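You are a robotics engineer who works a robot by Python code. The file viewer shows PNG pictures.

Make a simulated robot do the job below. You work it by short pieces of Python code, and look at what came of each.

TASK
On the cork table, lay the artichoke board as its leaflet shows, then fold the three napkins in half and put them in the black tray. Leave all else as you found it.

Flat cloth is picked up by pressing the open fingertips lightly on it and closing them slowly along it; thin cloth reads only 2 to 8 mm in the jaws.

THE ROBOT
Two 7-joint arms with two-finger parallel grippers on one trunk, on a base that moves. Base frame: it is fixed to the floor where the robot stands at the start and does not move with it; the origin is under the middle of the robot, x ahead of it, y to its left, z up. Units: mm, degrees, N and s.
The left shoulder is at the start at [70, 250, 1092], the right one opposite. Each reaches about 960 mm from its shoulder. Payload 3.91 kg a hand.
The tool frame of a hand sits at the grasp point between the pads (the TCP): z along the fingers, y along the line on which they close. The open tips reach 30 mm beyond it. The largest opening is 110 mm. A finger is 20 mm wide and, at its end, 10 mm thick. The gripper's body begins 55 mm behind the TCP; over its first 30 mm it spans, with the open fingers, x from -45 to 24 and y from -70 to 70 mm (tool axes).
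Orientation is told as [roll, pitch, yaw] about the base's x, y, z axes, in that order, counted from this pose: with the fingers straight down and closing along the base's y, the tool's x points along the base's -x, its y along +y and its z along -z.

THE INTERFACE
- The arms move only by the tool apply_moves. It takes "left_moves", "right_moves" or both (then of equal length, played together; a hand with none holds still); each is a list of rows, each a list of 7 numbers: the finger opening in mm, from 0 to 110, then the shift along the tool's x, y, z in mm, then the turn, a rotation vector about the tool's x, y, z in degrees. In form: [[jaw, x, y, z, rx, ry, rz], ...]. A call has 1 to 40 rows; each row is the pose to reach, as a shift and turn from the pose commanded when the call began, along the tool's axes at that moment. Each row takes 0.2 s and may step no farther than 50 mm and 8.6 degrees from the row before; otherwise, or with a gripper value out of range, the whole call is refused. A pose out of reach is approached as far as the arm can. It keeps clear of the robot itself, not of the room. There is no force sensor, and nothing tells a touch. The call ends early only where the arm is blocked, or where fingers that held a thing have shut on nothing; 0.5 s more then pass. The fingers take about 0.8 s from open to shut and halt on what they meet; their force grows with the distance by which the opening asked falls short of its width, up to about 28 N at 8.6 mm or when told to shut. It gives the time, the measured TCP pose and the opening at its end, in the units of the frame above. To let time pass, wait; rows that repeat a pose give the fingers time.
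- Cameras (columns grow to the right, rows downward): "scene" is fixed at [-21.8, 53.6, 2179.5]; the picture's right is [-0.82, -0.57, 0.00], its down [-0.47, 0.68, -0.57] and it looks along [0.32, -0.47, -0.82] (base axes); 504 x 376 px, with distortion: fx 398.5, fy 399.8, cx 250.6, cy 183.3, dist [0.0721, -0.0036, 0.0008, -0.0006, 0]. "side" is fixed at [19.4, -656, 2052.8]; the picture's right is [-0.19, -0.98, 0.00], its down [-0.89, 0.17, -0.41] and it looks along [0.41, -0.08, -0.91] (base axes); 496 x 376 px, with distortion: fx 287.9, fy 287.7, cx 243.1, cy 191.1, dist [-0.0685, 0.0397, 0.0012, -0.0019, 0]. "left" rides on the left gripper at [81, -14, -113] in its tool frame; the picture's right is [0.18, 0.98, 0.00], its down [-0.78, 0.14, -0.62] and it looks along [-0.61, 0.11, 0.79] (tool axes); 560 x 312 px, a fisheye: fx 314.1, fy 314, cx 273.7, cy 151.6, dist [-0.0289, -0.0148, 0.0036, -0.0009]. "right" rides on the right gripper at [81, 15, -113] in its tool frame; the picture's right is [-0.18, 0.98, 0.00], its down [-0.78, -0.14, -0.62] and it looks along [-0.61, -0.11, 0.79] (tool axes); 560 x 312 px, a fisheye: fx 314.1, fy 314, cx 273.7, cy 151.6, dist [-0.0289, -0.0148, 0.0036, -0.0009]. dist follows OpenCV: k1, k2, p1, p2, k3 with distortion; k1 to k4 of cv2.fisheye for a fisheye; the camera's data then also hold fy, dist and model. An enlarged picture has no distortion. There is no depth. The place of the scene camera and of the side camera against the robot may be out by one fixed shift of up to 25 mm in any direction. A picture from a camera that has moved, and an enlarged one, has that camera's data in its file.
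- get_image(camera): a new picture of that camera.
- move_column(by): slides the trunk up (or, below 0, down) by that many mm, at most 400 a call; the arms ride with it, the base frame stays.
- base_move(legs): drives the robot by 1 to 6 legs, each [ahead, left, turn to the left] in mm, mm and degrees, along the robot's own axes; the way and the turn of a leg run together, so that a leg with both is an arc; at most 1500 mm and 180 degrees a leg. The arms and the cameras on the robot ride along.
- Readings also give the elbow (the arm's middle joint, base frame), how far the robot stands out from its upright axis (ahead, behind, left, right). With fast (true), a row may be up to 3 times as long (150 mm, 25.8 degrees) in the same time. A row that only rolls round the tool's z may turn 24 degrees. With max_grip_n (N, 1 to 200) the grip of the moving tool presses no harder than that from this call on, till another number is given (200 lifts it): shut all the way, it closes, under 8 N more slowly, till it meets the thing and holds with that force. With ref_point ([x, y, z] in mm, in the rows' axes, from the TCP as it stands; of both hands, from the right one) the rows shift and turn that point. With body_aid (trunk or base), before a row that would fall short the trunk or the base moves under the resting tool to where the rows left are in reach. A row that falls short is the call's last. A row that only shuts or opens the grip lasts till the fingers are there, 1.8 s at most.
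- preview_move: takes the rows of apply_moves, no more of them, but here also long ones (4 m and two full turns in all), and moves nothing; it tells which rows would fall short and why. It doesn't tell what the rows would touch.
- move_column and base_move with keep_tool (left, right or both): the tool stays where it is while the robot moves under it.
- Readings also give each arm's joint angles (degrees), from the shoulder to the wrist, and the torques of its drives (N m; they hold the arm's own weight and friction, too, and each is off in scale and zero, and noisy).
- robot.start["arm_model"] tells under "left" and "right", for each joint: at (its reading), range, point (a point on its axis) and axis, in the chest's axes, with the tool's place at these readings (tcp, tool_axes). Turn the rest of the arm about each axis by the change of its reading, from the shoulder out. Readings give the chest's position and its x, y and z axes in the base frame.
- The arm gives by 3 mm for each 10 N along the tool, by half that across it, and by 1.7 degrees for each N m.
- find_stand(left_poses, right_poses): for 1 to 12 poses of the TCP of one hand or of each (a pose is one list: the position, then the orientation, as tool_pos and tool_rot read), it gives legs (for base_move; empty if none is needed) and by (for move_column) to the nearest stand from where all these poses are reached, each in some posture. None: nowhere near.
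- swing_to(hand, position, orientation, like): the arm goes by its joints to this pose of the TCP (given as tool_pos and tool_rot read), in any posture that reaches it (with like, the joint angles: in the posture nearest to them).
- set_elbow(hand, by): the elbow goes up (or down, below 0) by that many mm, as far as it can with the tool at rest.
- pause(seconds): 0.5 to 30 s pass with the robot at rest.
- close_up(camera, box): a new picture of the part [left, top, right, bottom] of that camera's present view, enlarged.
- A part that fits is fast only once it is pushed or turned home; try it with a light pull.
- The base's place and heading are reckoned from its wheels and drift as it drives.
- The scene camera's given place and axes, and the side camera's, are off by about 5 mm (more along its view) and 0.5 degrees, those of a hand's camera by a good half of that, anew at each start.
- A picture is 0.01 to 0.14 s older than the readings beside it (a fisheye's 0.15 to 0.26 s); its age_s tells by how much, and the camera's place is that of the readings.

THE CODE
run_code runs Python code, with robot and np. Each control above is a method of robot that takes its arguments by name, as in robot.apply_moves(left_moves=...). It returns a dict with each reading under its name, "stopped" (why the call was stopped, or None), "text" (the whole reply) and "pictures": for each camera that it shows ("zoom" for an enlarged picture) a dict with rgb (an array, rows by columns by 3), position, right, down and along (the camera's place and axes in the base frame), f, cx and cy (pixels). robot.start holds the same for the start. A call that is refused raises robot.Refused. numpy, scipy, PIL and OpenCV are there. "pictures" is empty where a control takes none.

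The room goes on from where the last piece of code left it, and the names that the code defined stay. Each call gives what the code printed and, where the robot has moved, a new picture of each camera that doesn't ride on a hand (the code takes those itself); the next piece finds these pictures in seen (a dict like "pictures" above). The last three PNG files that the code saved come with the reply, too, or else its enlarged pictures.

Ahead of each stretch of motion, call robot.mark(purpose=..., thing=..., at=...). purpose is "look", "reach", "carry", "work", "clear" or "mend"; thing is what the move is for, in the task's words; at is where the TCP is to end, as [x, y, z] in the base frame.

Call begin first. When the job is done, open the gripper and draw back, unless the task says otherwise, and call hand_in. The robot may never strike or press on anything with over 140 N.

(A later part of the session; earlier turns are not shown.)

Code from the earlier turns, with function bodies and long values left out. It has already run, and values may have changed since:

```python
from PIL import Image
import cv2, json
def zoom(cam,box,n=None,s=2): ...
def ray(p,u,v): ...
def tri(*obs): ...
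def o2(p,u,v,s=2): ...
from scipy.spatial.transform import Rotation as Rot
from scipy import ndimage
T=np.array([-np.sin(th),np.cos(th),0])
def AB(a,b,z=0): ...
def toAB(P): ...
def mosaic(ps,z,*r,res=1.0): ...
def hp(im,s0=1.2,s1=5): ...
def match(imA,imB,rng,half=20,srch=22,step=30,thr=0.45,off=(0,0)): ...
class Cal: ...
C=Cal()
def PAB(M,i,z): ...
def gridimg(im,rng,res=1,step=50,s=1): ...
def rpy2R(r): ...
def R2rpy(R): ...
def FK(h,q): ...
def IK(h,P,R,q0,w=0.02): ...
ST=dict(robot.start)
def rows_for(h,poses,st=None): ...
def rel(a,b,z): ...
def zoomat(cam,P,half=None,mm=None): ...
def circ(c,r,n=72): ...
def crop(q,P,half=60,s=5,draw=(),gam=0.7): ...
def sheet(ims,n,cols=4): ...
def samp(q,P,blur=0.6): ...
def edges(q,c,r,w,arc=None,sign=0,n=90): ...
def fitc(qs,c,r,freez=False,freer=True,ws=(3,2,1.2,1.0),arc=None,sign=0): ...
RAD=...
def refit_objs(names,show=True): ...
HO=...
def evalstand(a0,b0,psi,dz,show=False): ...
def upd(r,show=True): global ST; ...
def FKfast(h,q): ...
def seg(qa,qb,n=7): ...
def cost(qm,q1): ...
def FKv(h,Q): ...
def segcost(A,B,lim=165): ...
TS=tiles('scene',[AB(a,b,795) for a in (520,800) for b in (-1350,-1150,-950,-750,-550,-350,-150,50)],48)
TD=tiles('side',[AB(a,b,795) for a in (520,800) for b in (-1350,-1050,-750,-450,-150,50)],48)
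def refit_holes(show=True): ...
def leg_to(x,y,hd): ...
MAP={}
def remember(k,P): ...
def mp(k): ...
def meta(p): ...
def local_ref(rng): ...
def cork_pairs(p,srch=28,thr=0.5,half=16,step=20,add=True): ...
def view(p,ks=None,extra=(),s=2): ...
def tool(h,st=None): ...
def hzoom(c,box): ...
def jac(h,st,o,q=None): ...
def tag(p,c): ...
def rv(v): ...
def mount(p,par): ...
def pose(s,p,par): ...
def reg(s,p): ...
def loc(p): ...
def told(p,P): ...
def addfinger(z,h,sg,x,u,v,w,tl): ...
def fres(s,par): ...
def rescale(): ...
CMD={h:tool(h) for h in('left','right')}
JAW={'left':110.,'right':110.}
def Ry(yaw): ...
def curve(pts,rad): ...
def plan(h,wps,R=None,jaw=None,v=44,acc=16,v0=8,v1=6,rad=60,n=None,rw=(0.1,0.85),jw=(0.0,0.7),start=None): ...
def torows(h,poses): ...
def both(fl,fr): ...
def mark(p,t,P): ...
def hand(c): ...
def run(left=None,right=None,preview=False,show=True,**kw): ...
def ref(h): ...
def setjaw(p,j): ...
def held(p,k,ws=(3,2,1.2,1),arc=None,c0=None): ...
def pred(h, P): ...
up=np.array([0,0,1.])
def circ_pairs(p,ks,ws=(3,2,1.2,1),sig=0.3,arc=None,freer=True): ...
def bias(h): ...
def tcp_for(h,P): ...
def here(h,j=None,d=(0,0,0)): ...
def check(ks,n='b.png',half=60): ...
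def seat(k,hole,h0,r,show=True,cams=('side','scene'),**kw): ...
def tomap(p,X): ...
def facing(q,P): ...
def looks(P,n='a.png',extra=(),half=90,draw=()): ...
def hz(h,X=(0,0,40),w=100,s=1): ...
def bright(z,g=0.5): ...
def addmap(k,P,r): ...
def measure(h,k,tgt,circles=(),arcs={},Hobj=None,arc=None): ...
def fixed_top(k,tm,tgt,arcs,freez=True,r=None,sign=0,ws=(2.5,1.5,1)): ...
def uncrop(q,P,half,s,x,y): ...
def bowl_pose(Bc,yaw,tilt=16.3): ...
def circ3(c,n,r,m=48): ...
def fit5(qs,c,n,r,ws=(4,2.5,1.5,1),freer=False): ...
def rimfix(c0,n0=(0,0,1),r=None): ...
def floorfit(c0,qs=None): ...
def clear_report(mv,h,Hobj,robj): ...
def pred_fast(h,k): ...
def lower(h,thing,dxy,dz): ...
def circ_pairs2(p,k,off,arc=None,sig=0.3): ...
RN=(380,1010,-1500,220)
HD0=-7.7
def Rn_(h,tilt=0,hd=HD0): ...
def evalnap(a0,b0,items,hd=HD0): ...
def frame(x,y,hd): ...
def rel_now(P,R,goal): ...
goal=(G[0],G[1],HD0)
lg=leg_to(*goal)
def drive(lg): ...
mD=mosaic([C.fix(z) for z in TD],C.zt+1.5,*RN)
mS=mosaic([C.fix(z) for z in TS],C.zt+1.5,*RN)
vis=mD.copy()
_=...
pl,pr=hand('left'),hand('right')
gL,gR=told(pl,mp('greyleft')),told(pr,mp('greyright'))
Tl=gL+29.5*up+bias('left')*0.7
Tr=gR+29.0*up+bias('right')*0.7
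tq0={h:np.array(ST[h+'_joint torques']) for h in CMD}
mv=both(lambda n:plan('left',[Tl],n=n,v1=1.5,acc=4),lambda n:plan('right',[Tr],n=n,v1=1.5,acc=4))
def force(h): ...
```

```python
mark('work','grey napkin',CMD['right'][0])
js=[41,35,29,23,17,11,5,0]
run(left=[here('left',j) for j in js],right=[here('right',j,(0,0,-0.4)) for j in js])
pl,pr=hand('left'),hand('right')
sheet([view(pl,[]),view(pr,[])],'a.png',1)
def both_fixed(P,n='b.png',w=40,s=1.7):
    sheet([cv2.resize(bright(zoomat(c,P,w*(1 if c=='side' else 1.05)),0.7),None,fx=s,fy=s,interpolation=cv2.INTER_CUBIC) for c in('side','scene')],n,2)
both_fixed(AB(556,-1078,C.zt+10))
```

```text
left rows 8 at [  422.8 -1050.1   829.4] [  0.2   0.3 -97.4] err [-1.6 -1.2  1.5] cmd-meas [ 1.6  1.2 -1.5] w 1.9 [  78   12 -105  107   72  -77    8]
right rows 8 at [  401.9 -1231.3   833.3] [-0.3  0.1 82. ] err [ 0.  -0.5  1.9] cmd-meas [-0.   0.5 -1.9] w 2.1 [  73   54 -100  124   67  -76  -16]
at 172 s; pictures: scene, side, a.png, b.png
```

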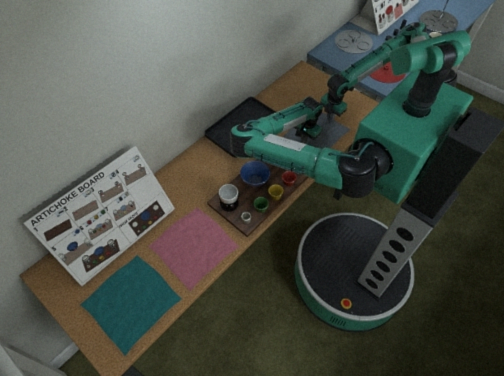

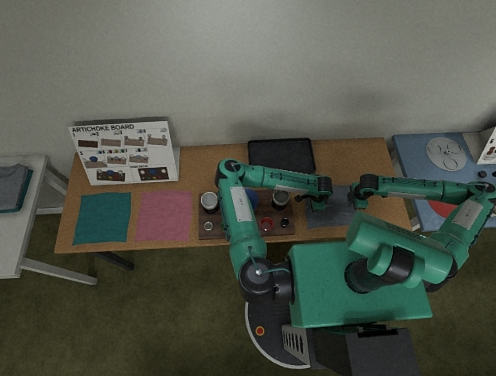

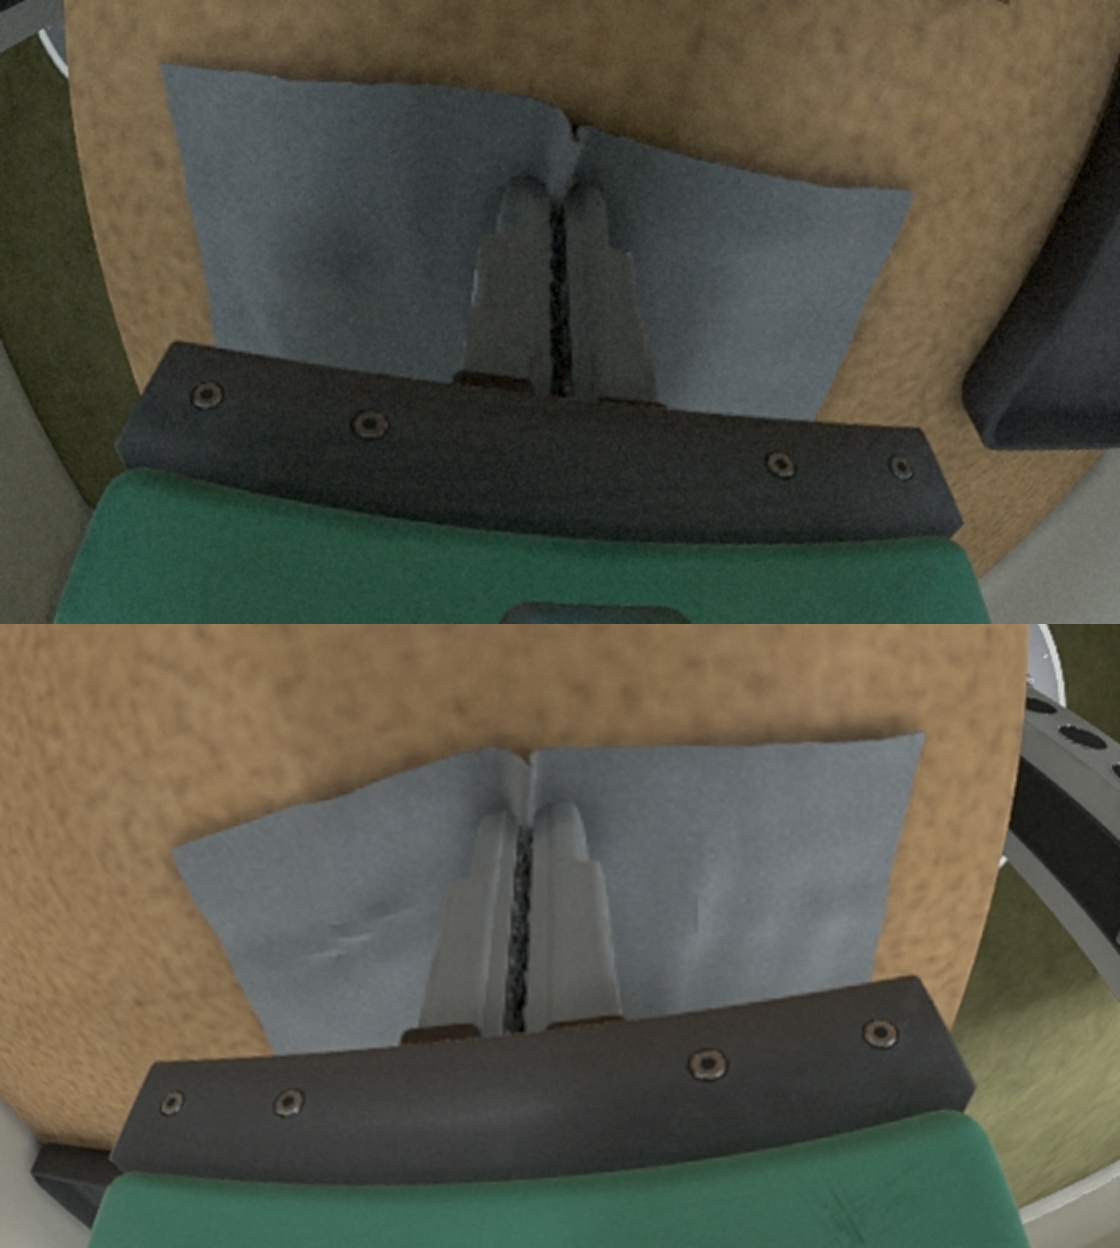

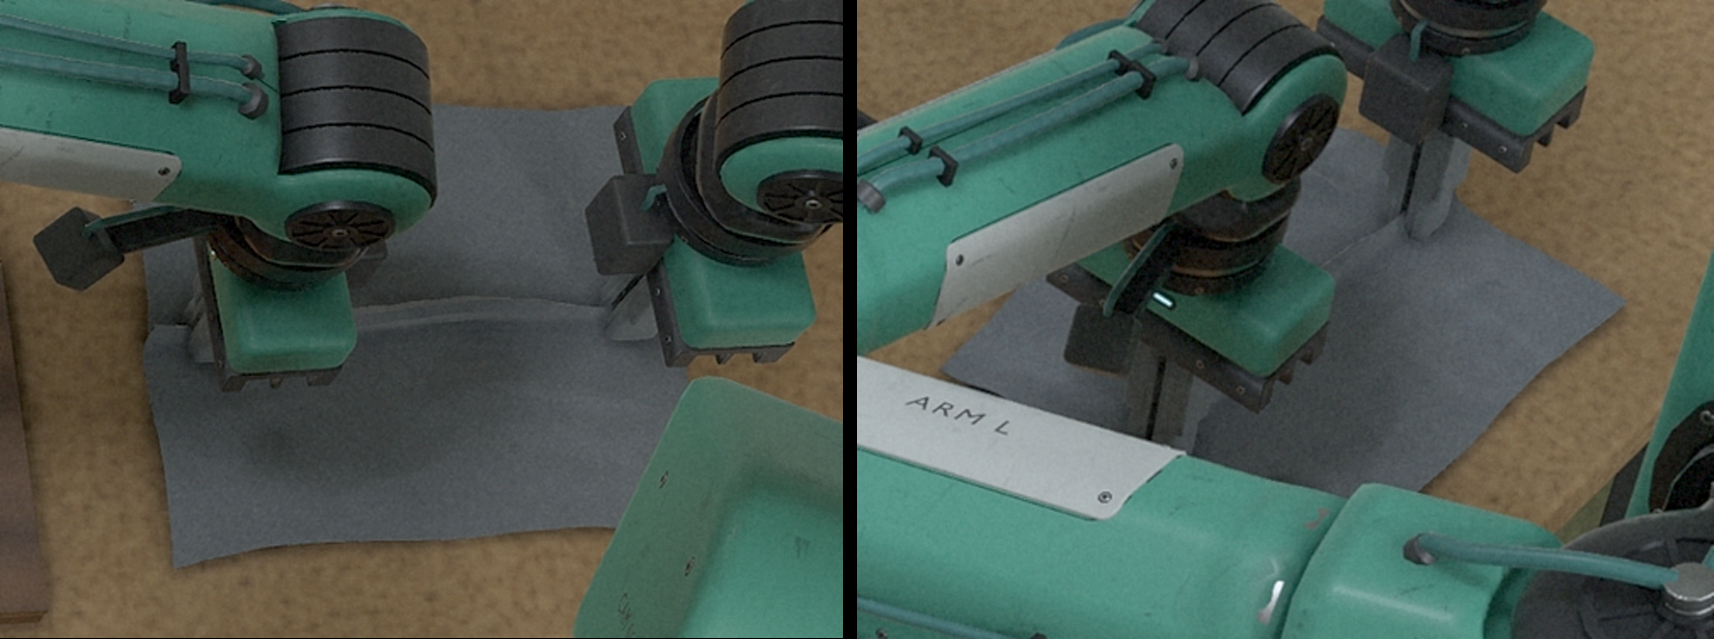

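```python
TL=Rot.from_euler('z',HD0,degrees=True).apply([0,1,0]);NL=Rot.from_euler('z',HD0,degrees=True).apply([1,0,0])
Pl,Pr=CMD['left'][0]+150*up+1.5*TL,CMD['right'][0]+150*up-1.5*TL
mark('work','grey napkin',Pr)
mv=both(lambda n:plan('left',[Pl],n=n,v=20,acc=5,v0=3,v1=3),lambda n:plan('right',[Pr],n=n,v=20,acc=5,v0=3,v1=3))
run(**mv)
pl,pr=hand('left'),hand('right')
sheet([view(pl,[]),view(pr,[])],'a.png',1)
both_fixed(AB(556,-1078,C.zt+90))
```

```text
left rows 11 at [  422.5 -1049.    977. ] [  0.2   0.3 -97.3] err [-2.1 -1.6 -0.9] cmd-meas [2.1 1.6 0.9] w 1.9 [ 89  14 -94 113  87 -87  10]
right rows 11 at [  401.3 -1233.3   982.3] [-0.3  0.  82. ] err [-0.4 -1.   0.9] cmd-meas [ 0.4  1.  -0.9] w 1.9 [ 87  58 -91 131  86 -88 -16]
at 175 s; pictures: scene, side, a.png, b.png
```

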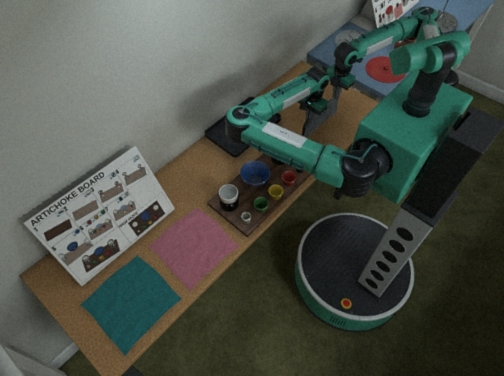

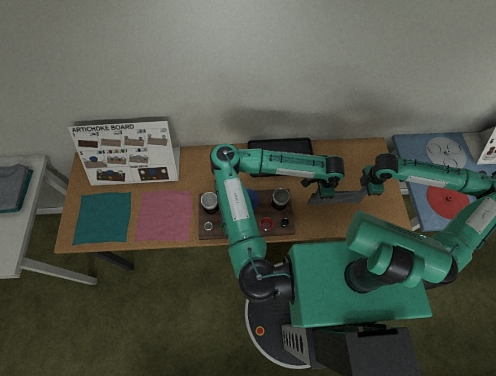

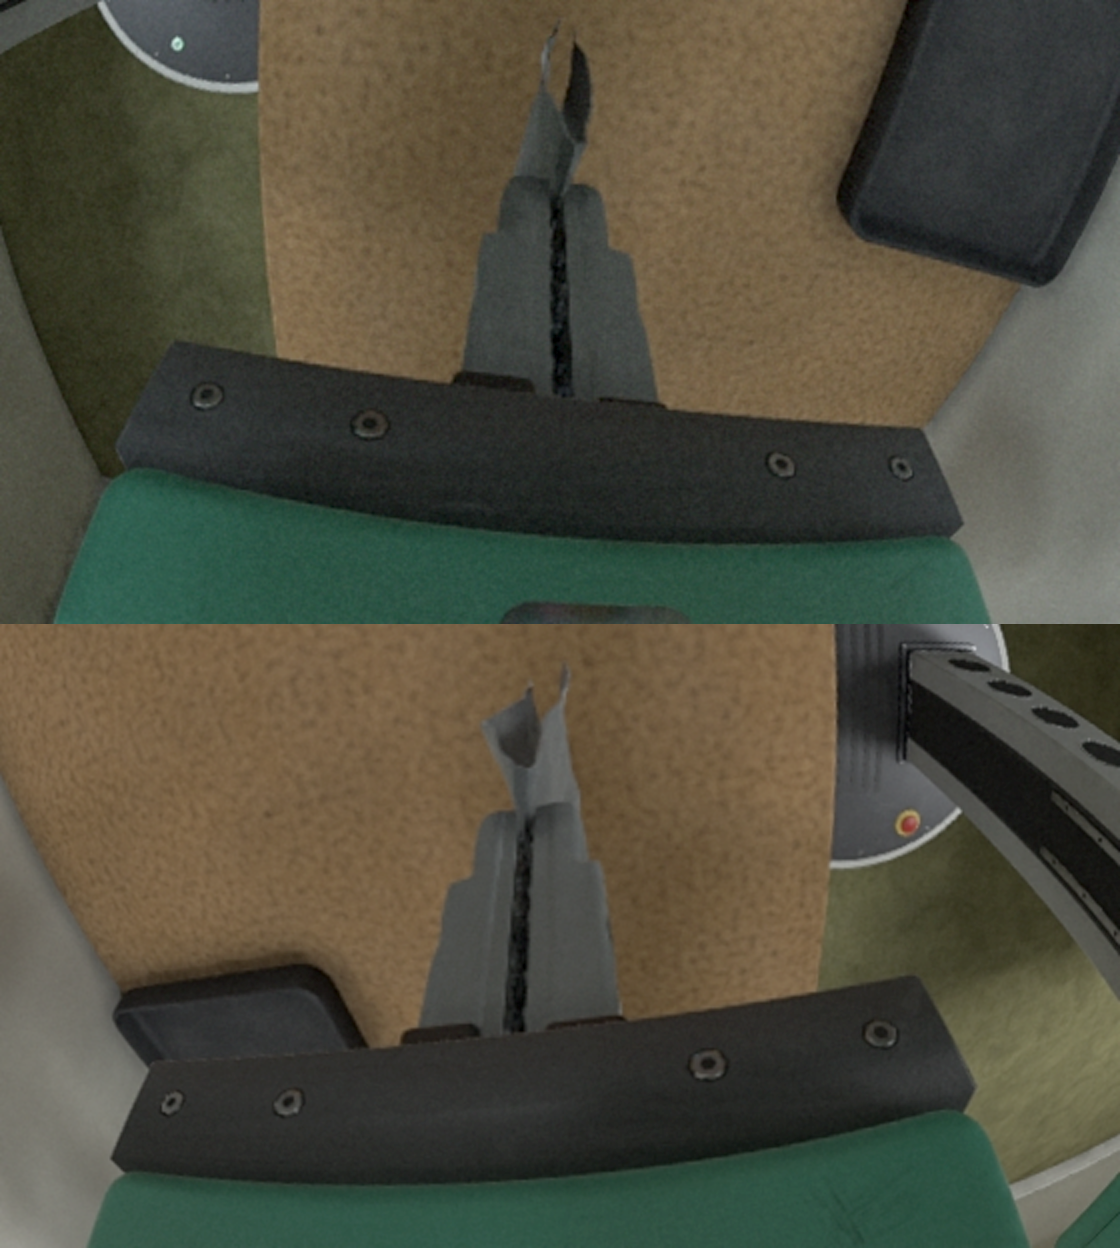

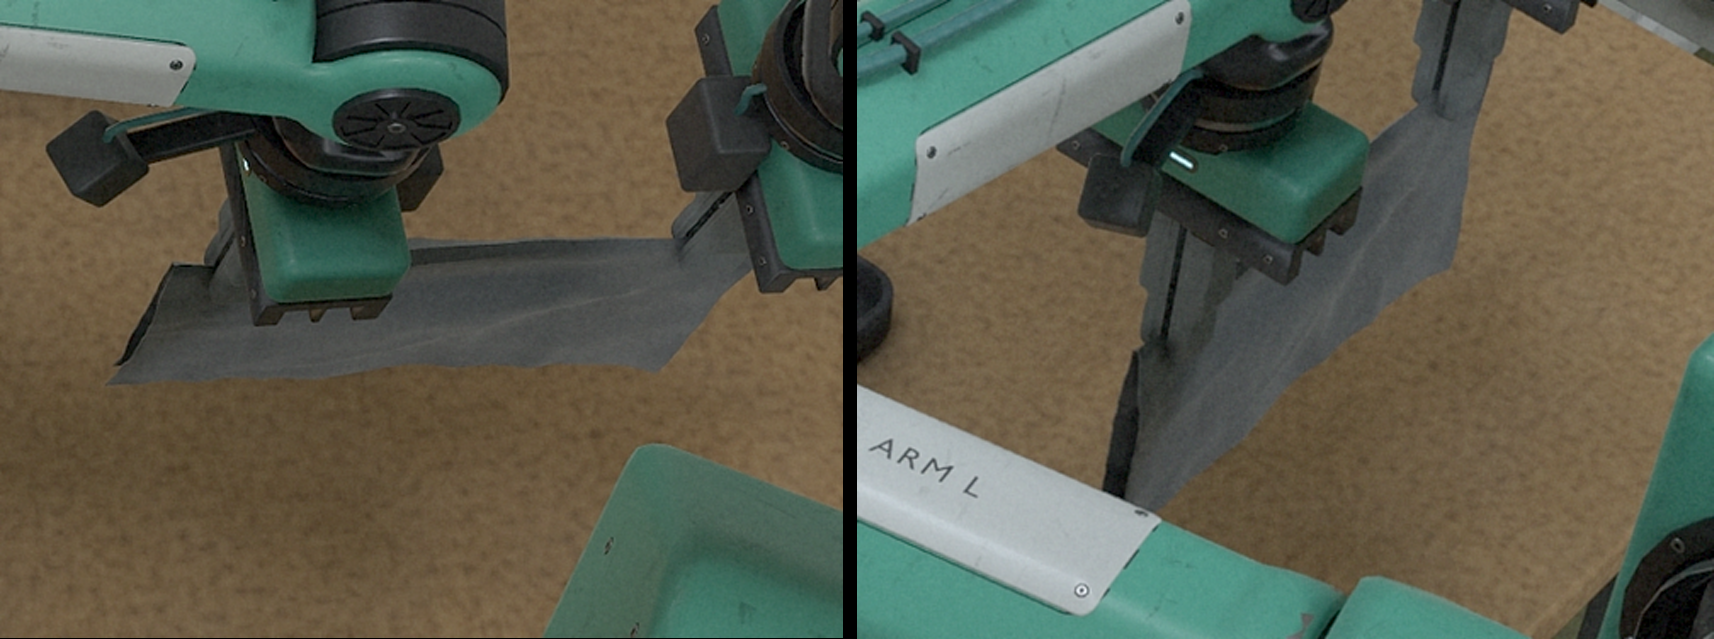

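```python
P=AB(556,-1078,C.zt+90);zd_,zs_=C.fix(zoomat('side',P,40)),C.fix(zoomat('scene',P,42))
X,e=tri(o2(zd_,658,372,1.7),o2(zs_,595,268,1.7));print('near right corner',toAB(X)-[0,0,C.zt],e)
def tips(h): P,R=tool(h);return P+30*R[:,2]
for h,p in(('left',pl),('right',pr)): cork_pairs(p,srch=12)
C.solve(False)
OFF={h:told(p,tomap(p,tips(h))*1)-tomap(p,tips(h)) for h,p in(('left',pl),('right',pr))}
print({h:(toAB(tips(h)-OFF[h])-[0,0,C.zt]).round(1) for h in OFF},OFF)
RT=(690,960,-1070,-690)
ims=[]
for Tz in(TD,TS):
    for zz in(4,24):
        im=mosaic([C.fix(z) for z in Tz],C.zt+zz,*RT,res=0.5);ims.append(gridimg((255*(im/255.)**0.5).astype('uint8'),RT,0.5,20))
sheet(ims,'b.png',2)
```

```text
near right corner [  542.09 -1193.09    45.45] [0.8, 0.8]
pic119 left cork 34 off(ab) [1.3 0.4]
pic120 right cork 47 off(ab) [-2.   1.5]
{'left': array([ 555.5, -985.5,  149. ]), 'right': array([  554.2, -1174. ,   149.9])} {'left': array([-3.17, -0.75, -1.66]), 'right': array([0.91, 1.63, 2.72])}
at 175 s; pictures: b.png
```

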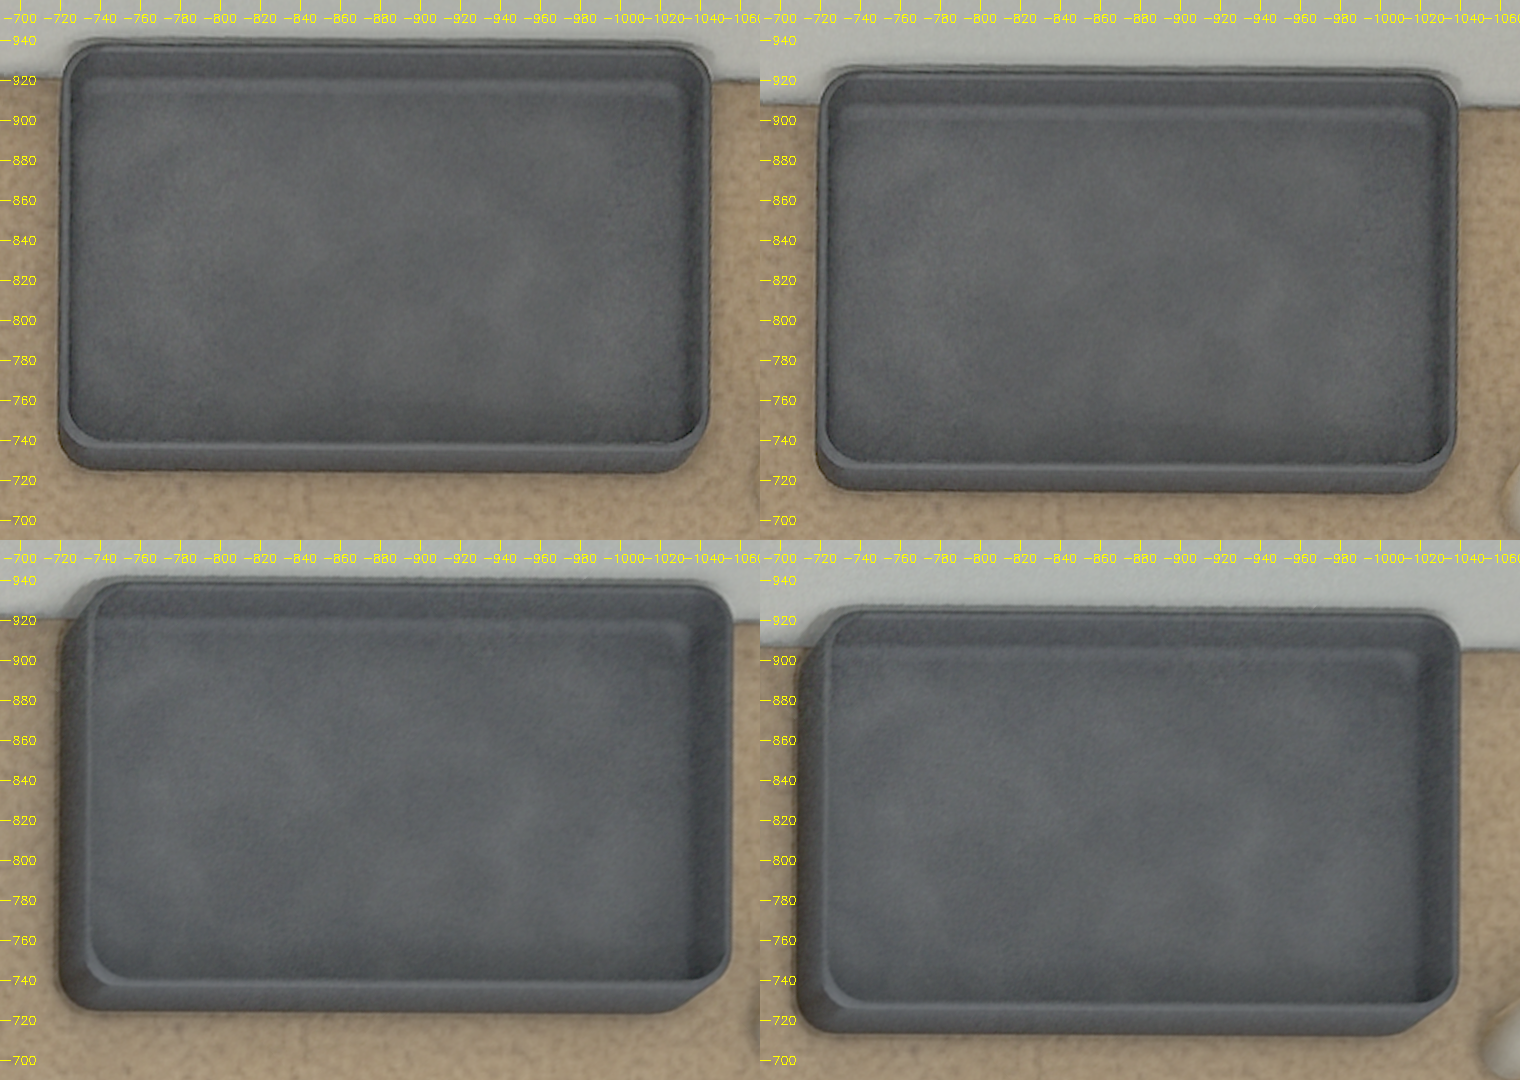

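```python
remember('trayC',AB(823,-877,C.zt));RAD['trayC']=3
SG={'left':1,'right':-1};SEP=float((tips('left')-OFF['left']-tips('right')+OFF['right'])@TL);print(SEP)
def nap(h,a,z,tilt,db=0):
    R=Rn_(h,tilt);Tp=mp('trayC')+(a-823)*NL+(SG[h]*SEP/2+db)*TL+z*up+OFF[h]+BI[h]
    return Tp-30*R[:,2],R
BI={h:bias(h)*0.7 for h in CMD}
def two(wl,wr,Rl,Rr,**kw):
    # one path for the middle of the hands, so that their distance stays the same
    Pl,Pr=CMD['left'][0],CMD['right'][0];m=[(a+b)/2 for a,b in zip(wl,wr)]
    L_=plan('left',m,Rl,start=(JAW['left'],(Pl+Pr)/2,CMD['left'][1]),**kw);n=len(L_);kw=dict(kw,n=n)
    R_=plan('right',m,Rr,start=(JAW['right'],(Pl+Pr)/2,CMD['right'][1]),**kw)
    d0=(Pl-Pr)/2;d1=(wl[-1]-wr[-1])/2;ds=[d0+(d1-d0)*(i+1)/n for i in range(n)]
    return dict(left=[(j,P+d,R) for (j,P,R),d in zip(L_,ds)],right=[(j,P-d,R) for (j,P,R),d in zip(R_,ds)])
W={h:[CMD[h][0]+22*up+60*NL,nap(h,880,165,35)[0],nap(h,897,117,35)[0]] for h in CMD}
mark('carry','grey napkin',nap('right',795,18,35)[0])
mv=two(W['left'],W['right'],Rn_('left',35),Rn_('right',35),v=30,acc=5,v0=3,v1=2,rad=[60,40],rw=(0.1,0.75))
print([(toAB(p[1]+30*p[2][:,2])-[0,0,C.zt]).round().tolist() for p in mv['left']])
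if run(**mv,preview=True): run(**mv)
pl,pr=hand('left'),hand('right')
sheet([view(pl,[]),view(pr,[])],'a.png',1)
both_fixed(mp('trayC')+60*up,w=46)
```

```text
188.54278444399392
[[559.0, -985.0, 150.0], [568.0, -985.0, 153.0], [582.0, -984.0, 158.0], [601.0, -981.0, 163.0], [624.0, -973.0, 166.0], [649.0, -960.0, 168.0], [674.0, -942.0, 168.0], [697.0, -924.0, 168.0], [721.0, -906.0, 167.0], [745.0, -888.0, 167.0], [768.0, -870.0, 166.0], [792.0, -852.0, 166.0], [815.0, -834.0, 165.0], [838.0, -816.0, 165.0], [860.0, -799.0, 163.0], [876.0, -788.0, 153.0], [886.0, -784.0, 140.0], [892.0, -783.0, 128.0], [895.0, -783.0, 119.0], [896.0, -783.0, 115.0]]
preview 20 every row is in reach
left rows 20 at [ 770.  -888.4  940.7] [ 35.1  -0.3 -97.8] err [-2.1 -0.1  1.1] cmd-meas [ 2.1  0.1 -1.1] w 1.9 [  86   33 -100   88   54  -60  -22]
right rows 20 at [  750.3 -1070.2   946.3] [-35.3  -0.4  82.7] err [0.6 2.9 2.3] cmd-meas [-0.6 -2.9 -2.3] w 1.9 [ 83  16 -94  79  51 -68 -18]
at 181 s; pictures: scene, side, a.png, b.png
```

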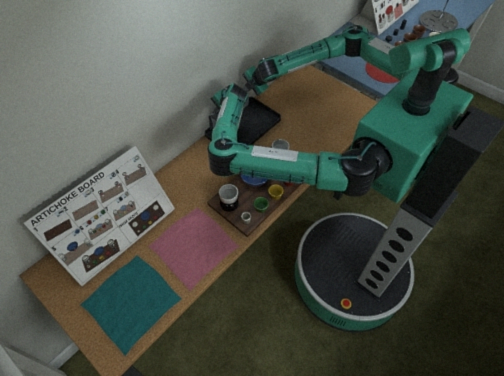

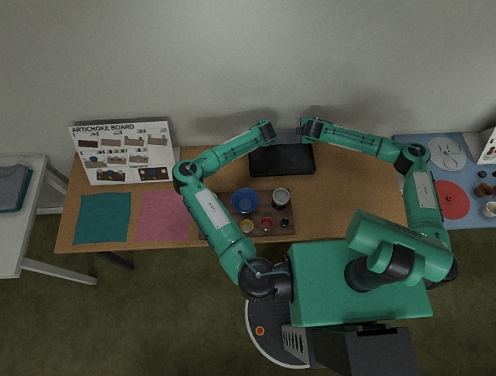

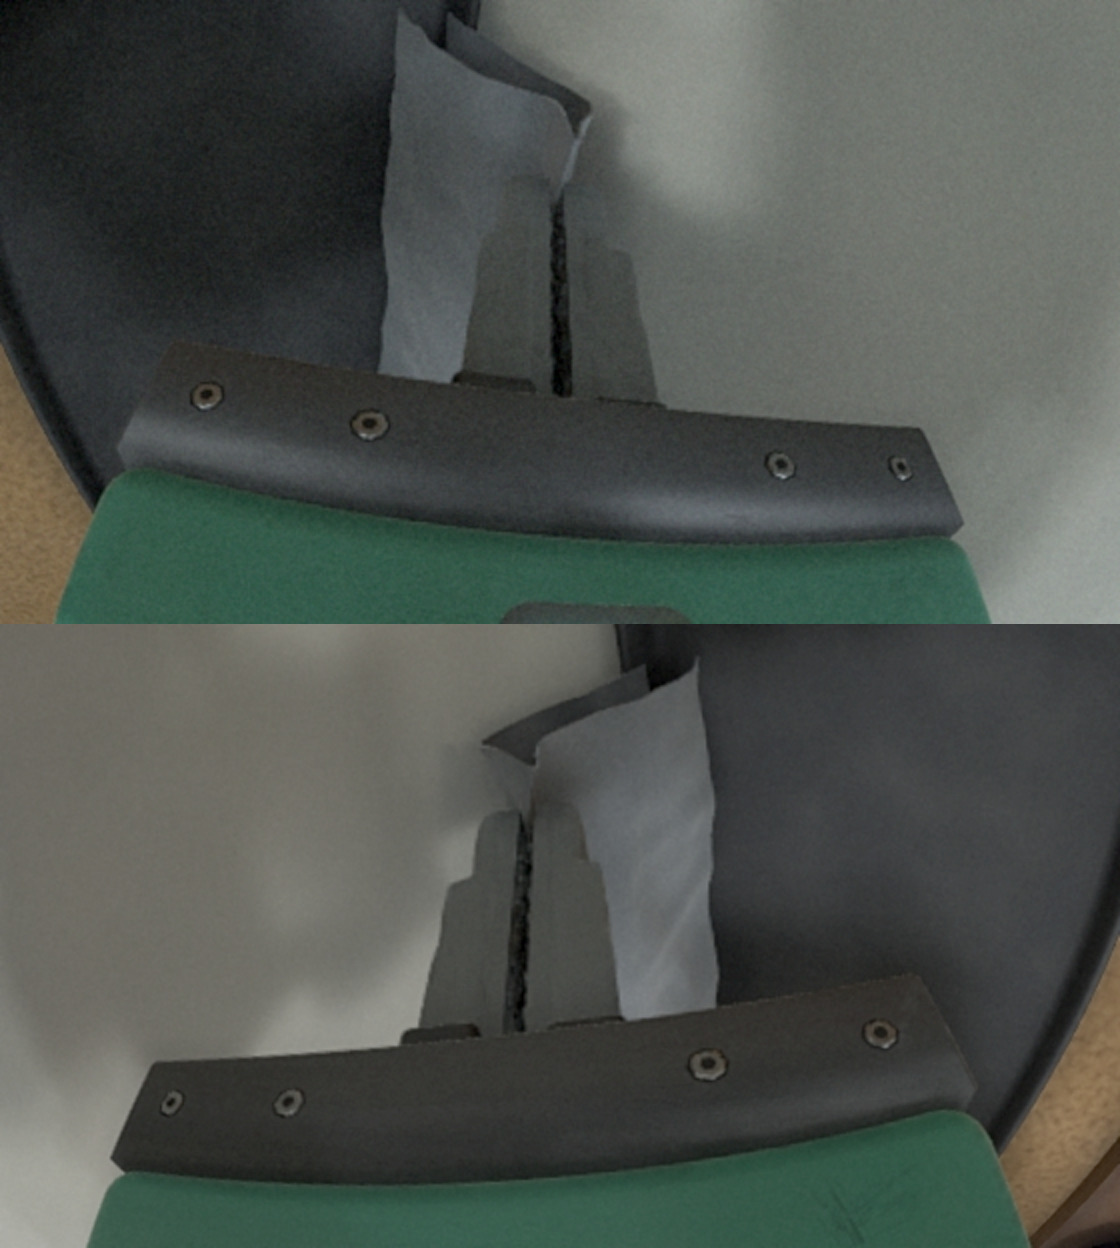

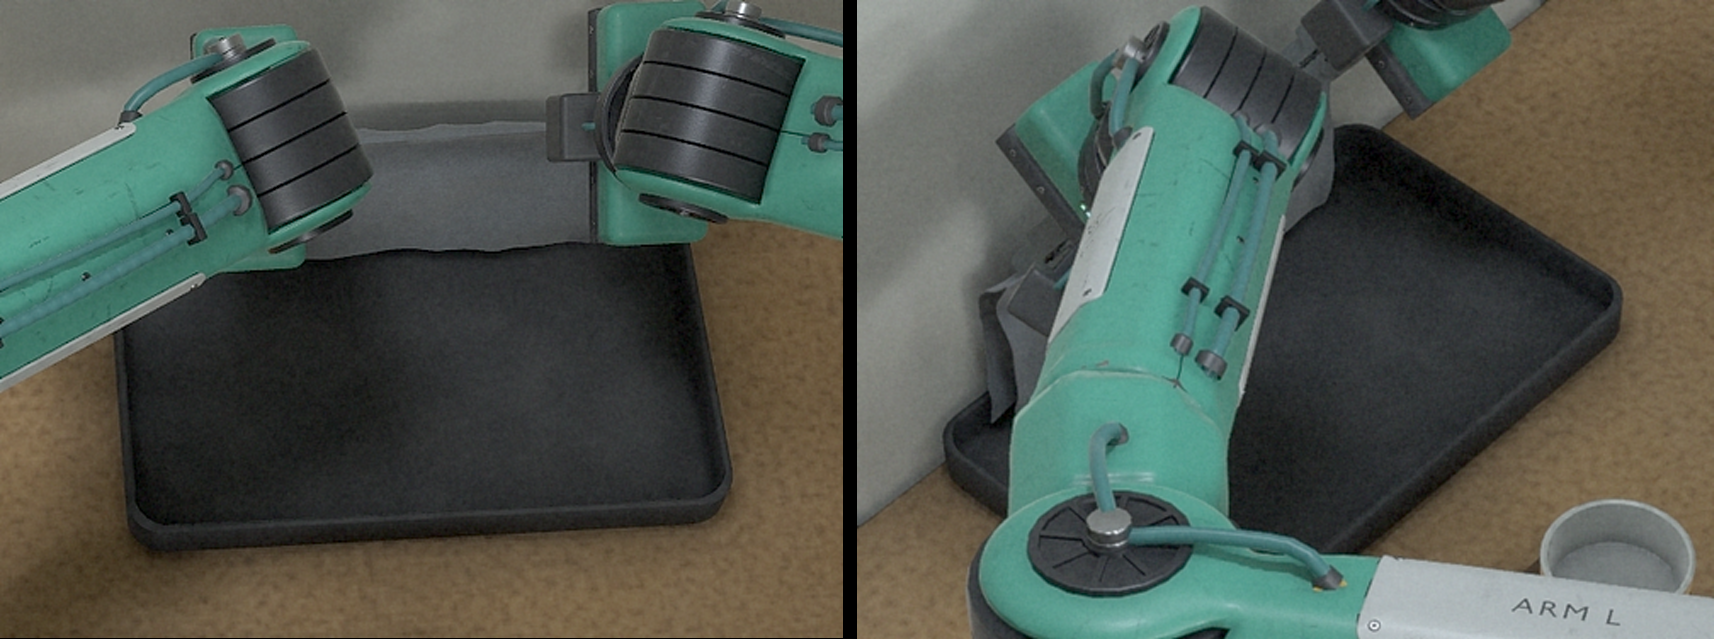

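```python
zs_=C.fix(zoomat('scene',mp('trayC')+60*up,46*1.05))
X,e=tri(o2(C.fix(pl),447,12),o2(zs_,136,423,1.7));print('far left corner',toAB(X)-[0,0,C.zt],e)
for nm,p,uv,b in(('near left',pl,(400,10),X@T),('far right',pr,(645,664-624),X@T-238),('near right',pr,(697,657-624),X@T-238)):
    o,d=ray(*o2(C.fix(p),*uv));Y=o+d*(b-o@T)/(d@T);print(nm,toAB(Y)-[0,0,C.zt])
rim=np.array([mp('trayC')+(a-823)*NL+b*TL+z*up for a,z in((917,26),(915,4),(730,26)) for b in np.arange(-150,151,10)])
sheet([view(p,[],[rim[:31],rim[31:62],rim[62:]]) for p in(pl,pr)],'a.png',1)
print(ST['left_joint torques'],ST['right_joint torques'])
```

```text
far left corner [ 912.96 -754.41   16.53] [0.8, 0.8]
near left [ 897.55 -754.41    9.58]
far right [ 907.13 -992.41   34.89]
near right [ 892.73 -992.41   22.89]
[27.24, 6.09, 7.77, -3.43, -1.02, -1.14, -0.02] [26.91, 6.46, 6.95, -2.06, -0.92, -1.14, -0.09]
at 181 s; pictures: a.png
```

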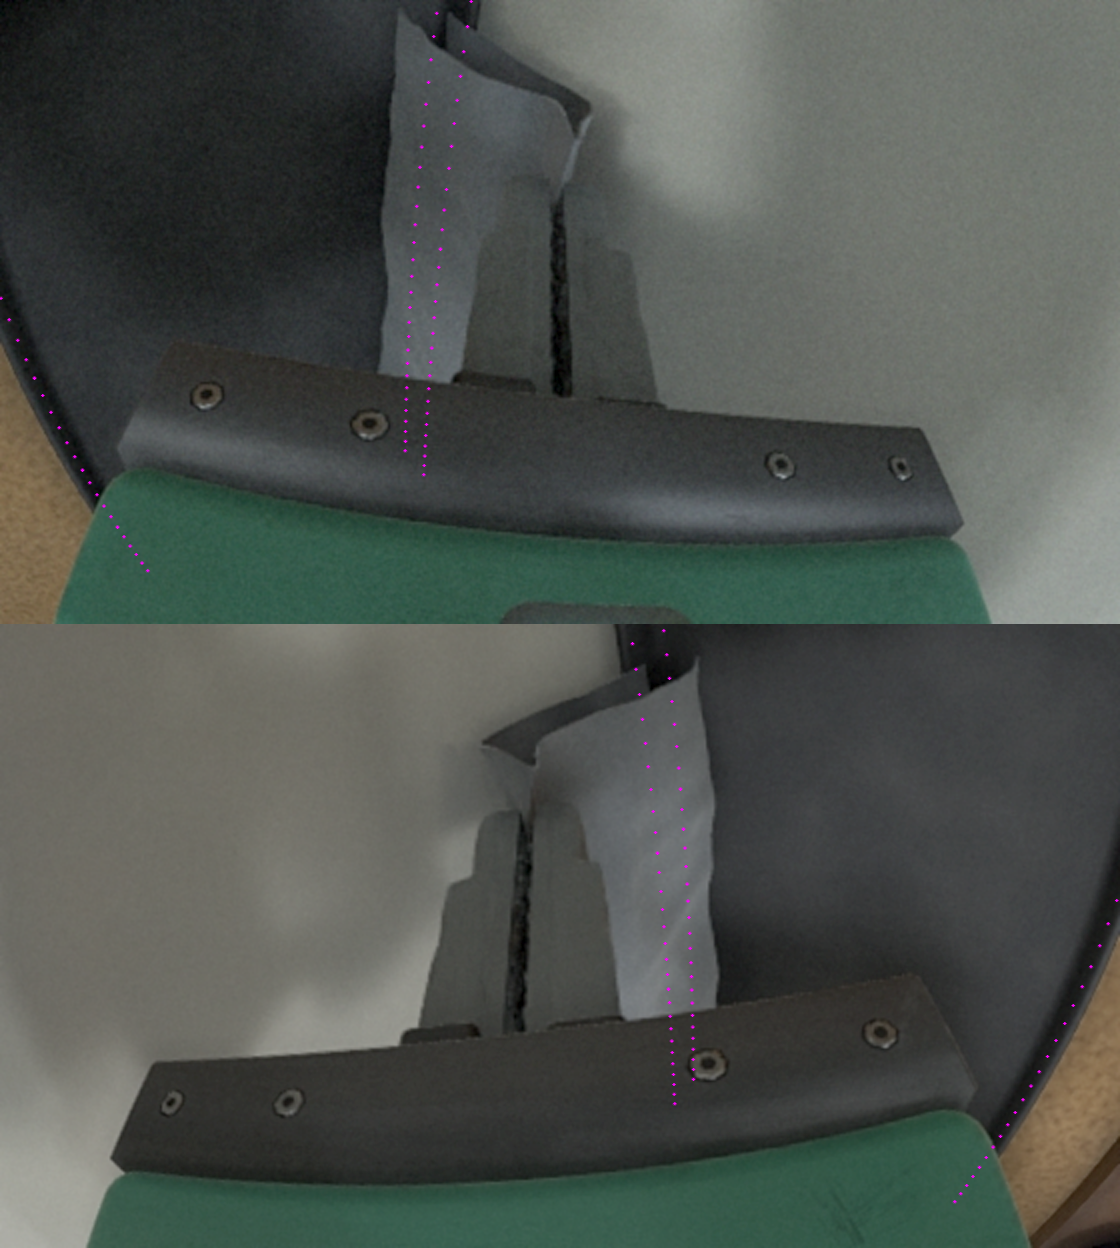

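```python
def lay(pts,tilt=35,v=12):
    W={h:[nap(h,a,z,tilt)[0] for a,z in pts] for h in CMD}
    return two(W['left'],W['right'],Rn_('left',tilt),Rn_('right',tilt),v=v,acc=3,v0=3,v1=2,rad=15)
mark('carry','grey napkin',nap('right',786,19,35)[0])
mv=lay([(889,108),(869,95),(825,56),(795,27),(786,19)])
if run(**mv,preview=True): run(**mv)
pl,pr=hand('left'),hand('right')
sheet([view(pl,[]),view(pr,[])],'a.png',1)
both_fixed(mp('trayC')+20*up,w=46)
```

```text
preview 15 every row is in reach
left rows 15 at [ 660.3 -873.4  842.2] [ 35.1  -0.5 -97.9] err [-1.8 -0.   0.6] cmd-meas [ 1.8  0.  -0.6] w 1.9 [  77   38 -104  104   36  -62   -5]
right rows 15 at [  640.5 -1055.3   848.5] [-35.2  -0.4  82.6] err [0.8 3.  2.5] cmd-meas [-0.8 -3.  -2.5] w 1.9 [  74   20 -100   95   37  -72   -2]
at 184 s; pictures: scene, side, a.png, b.png
```

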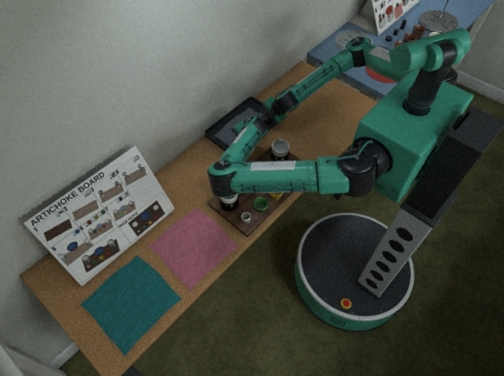

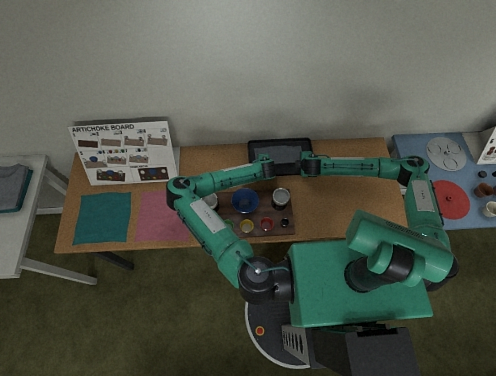

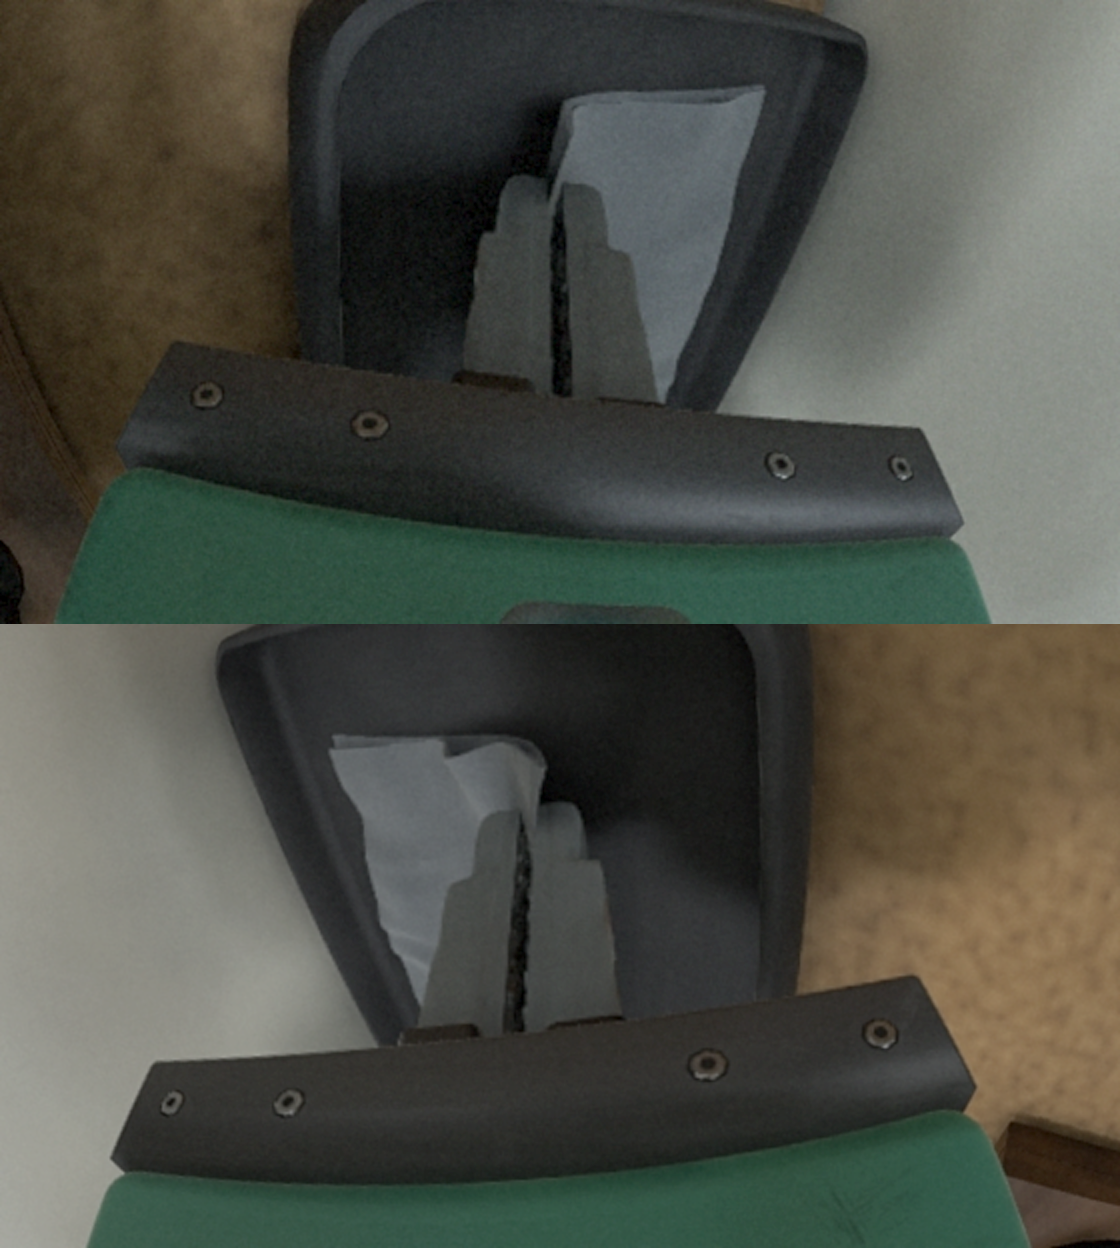

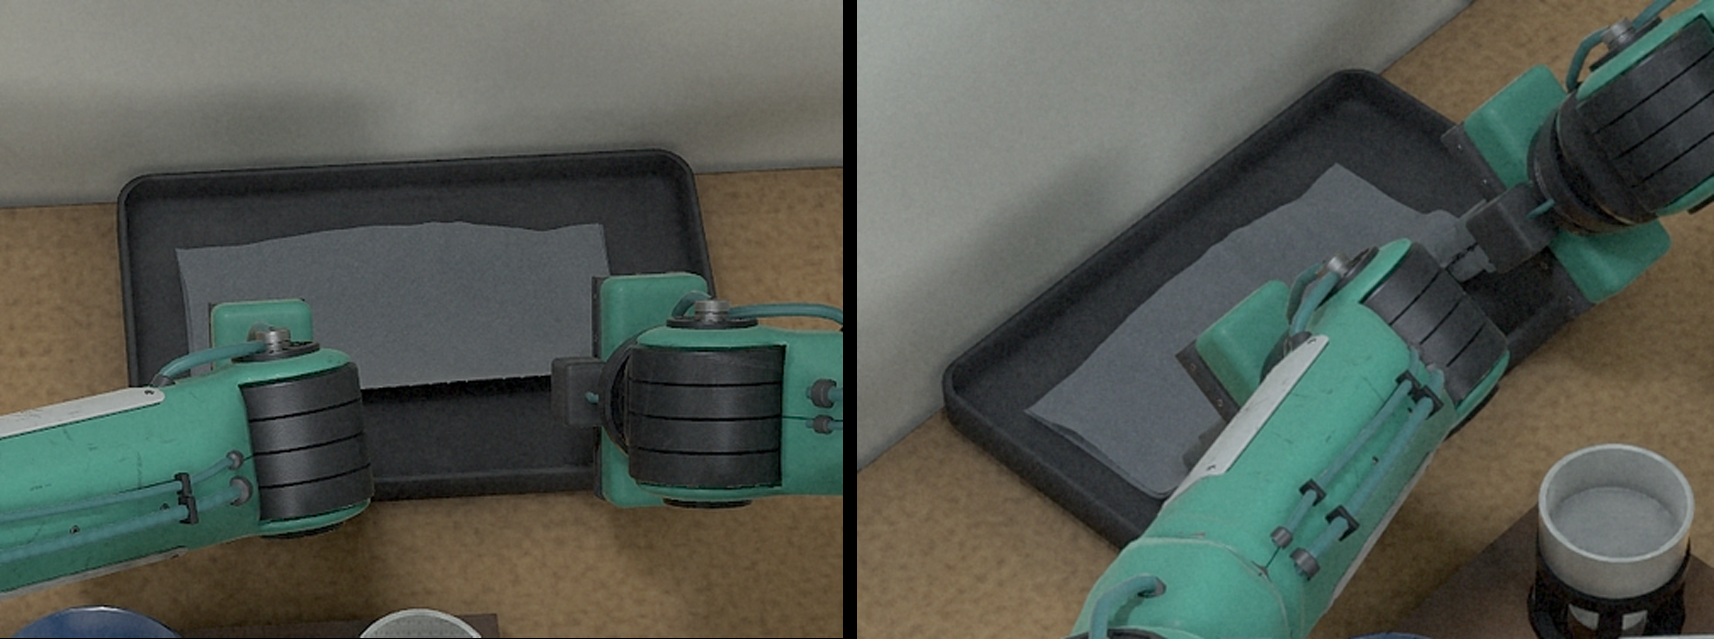

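```python
def letgo(a,z):
    mark('clear','napkin',nap('right',725,140,35)[0])
    run(left=[here('left',16)],right=[here('right',16)])
    W={h:[nap(h,a-22,z+22,35)[0],nap(h,725,140,35)[0]] for h in CMD}
    mv=two(W['left'],W['right'],Rn_('left',35),Rn_('right',35),v=30,acc=5,v0=4,v1=6,rad=15)
    if run(**mv,preview=True): run(**mv)
letgo(786,19)
pl,pr=hand('left'),hand('right')
sheet([view(pl,[]),view(pr,[])],'a.png',1)
both_fixed(mp('trayC')+10*up,w=46)
```

```text
left rows 1 at [ 660.1 -873.5  841.8] [ 35.1   0.2 -97.4] err [-2.  -0.1  0.2] cmd-meas [ 2.   0.1 -0.2] w 15.8 [  77   38 -104  104   36  -63   -5]
right rows 1 at [  640.2 -1060.    848.2] [-35.2  -0.4  82.1] err [ 0.5 -1.7  2.2] cmd-meas [-0.5  1.7 -2.2] w 16.0 [  74   21 -100   95   37  -72   -1]
preview 9 every row is in reach
left rows 9 at [ 599.1 -865.4  962.4] [ 35.1   0.1 -97.3] err [-2.5 -0.2 -0.2] cmd-meas [2.5 0.2 0.2] w 15.8 [  87   44 -101  121   46  -75   -4]
right rows 9 at [  579.9 -1051.4   969. ] [-35.2  -0.3  82.1] err [ 0.6 -1.3  2. ] cmd-meas [-0.6  1.3 -2. ] w 16.0 [ 82  24 -94 112  45 -86   2]
at 188 s; pictures: scene, side, a.png, b.png
```

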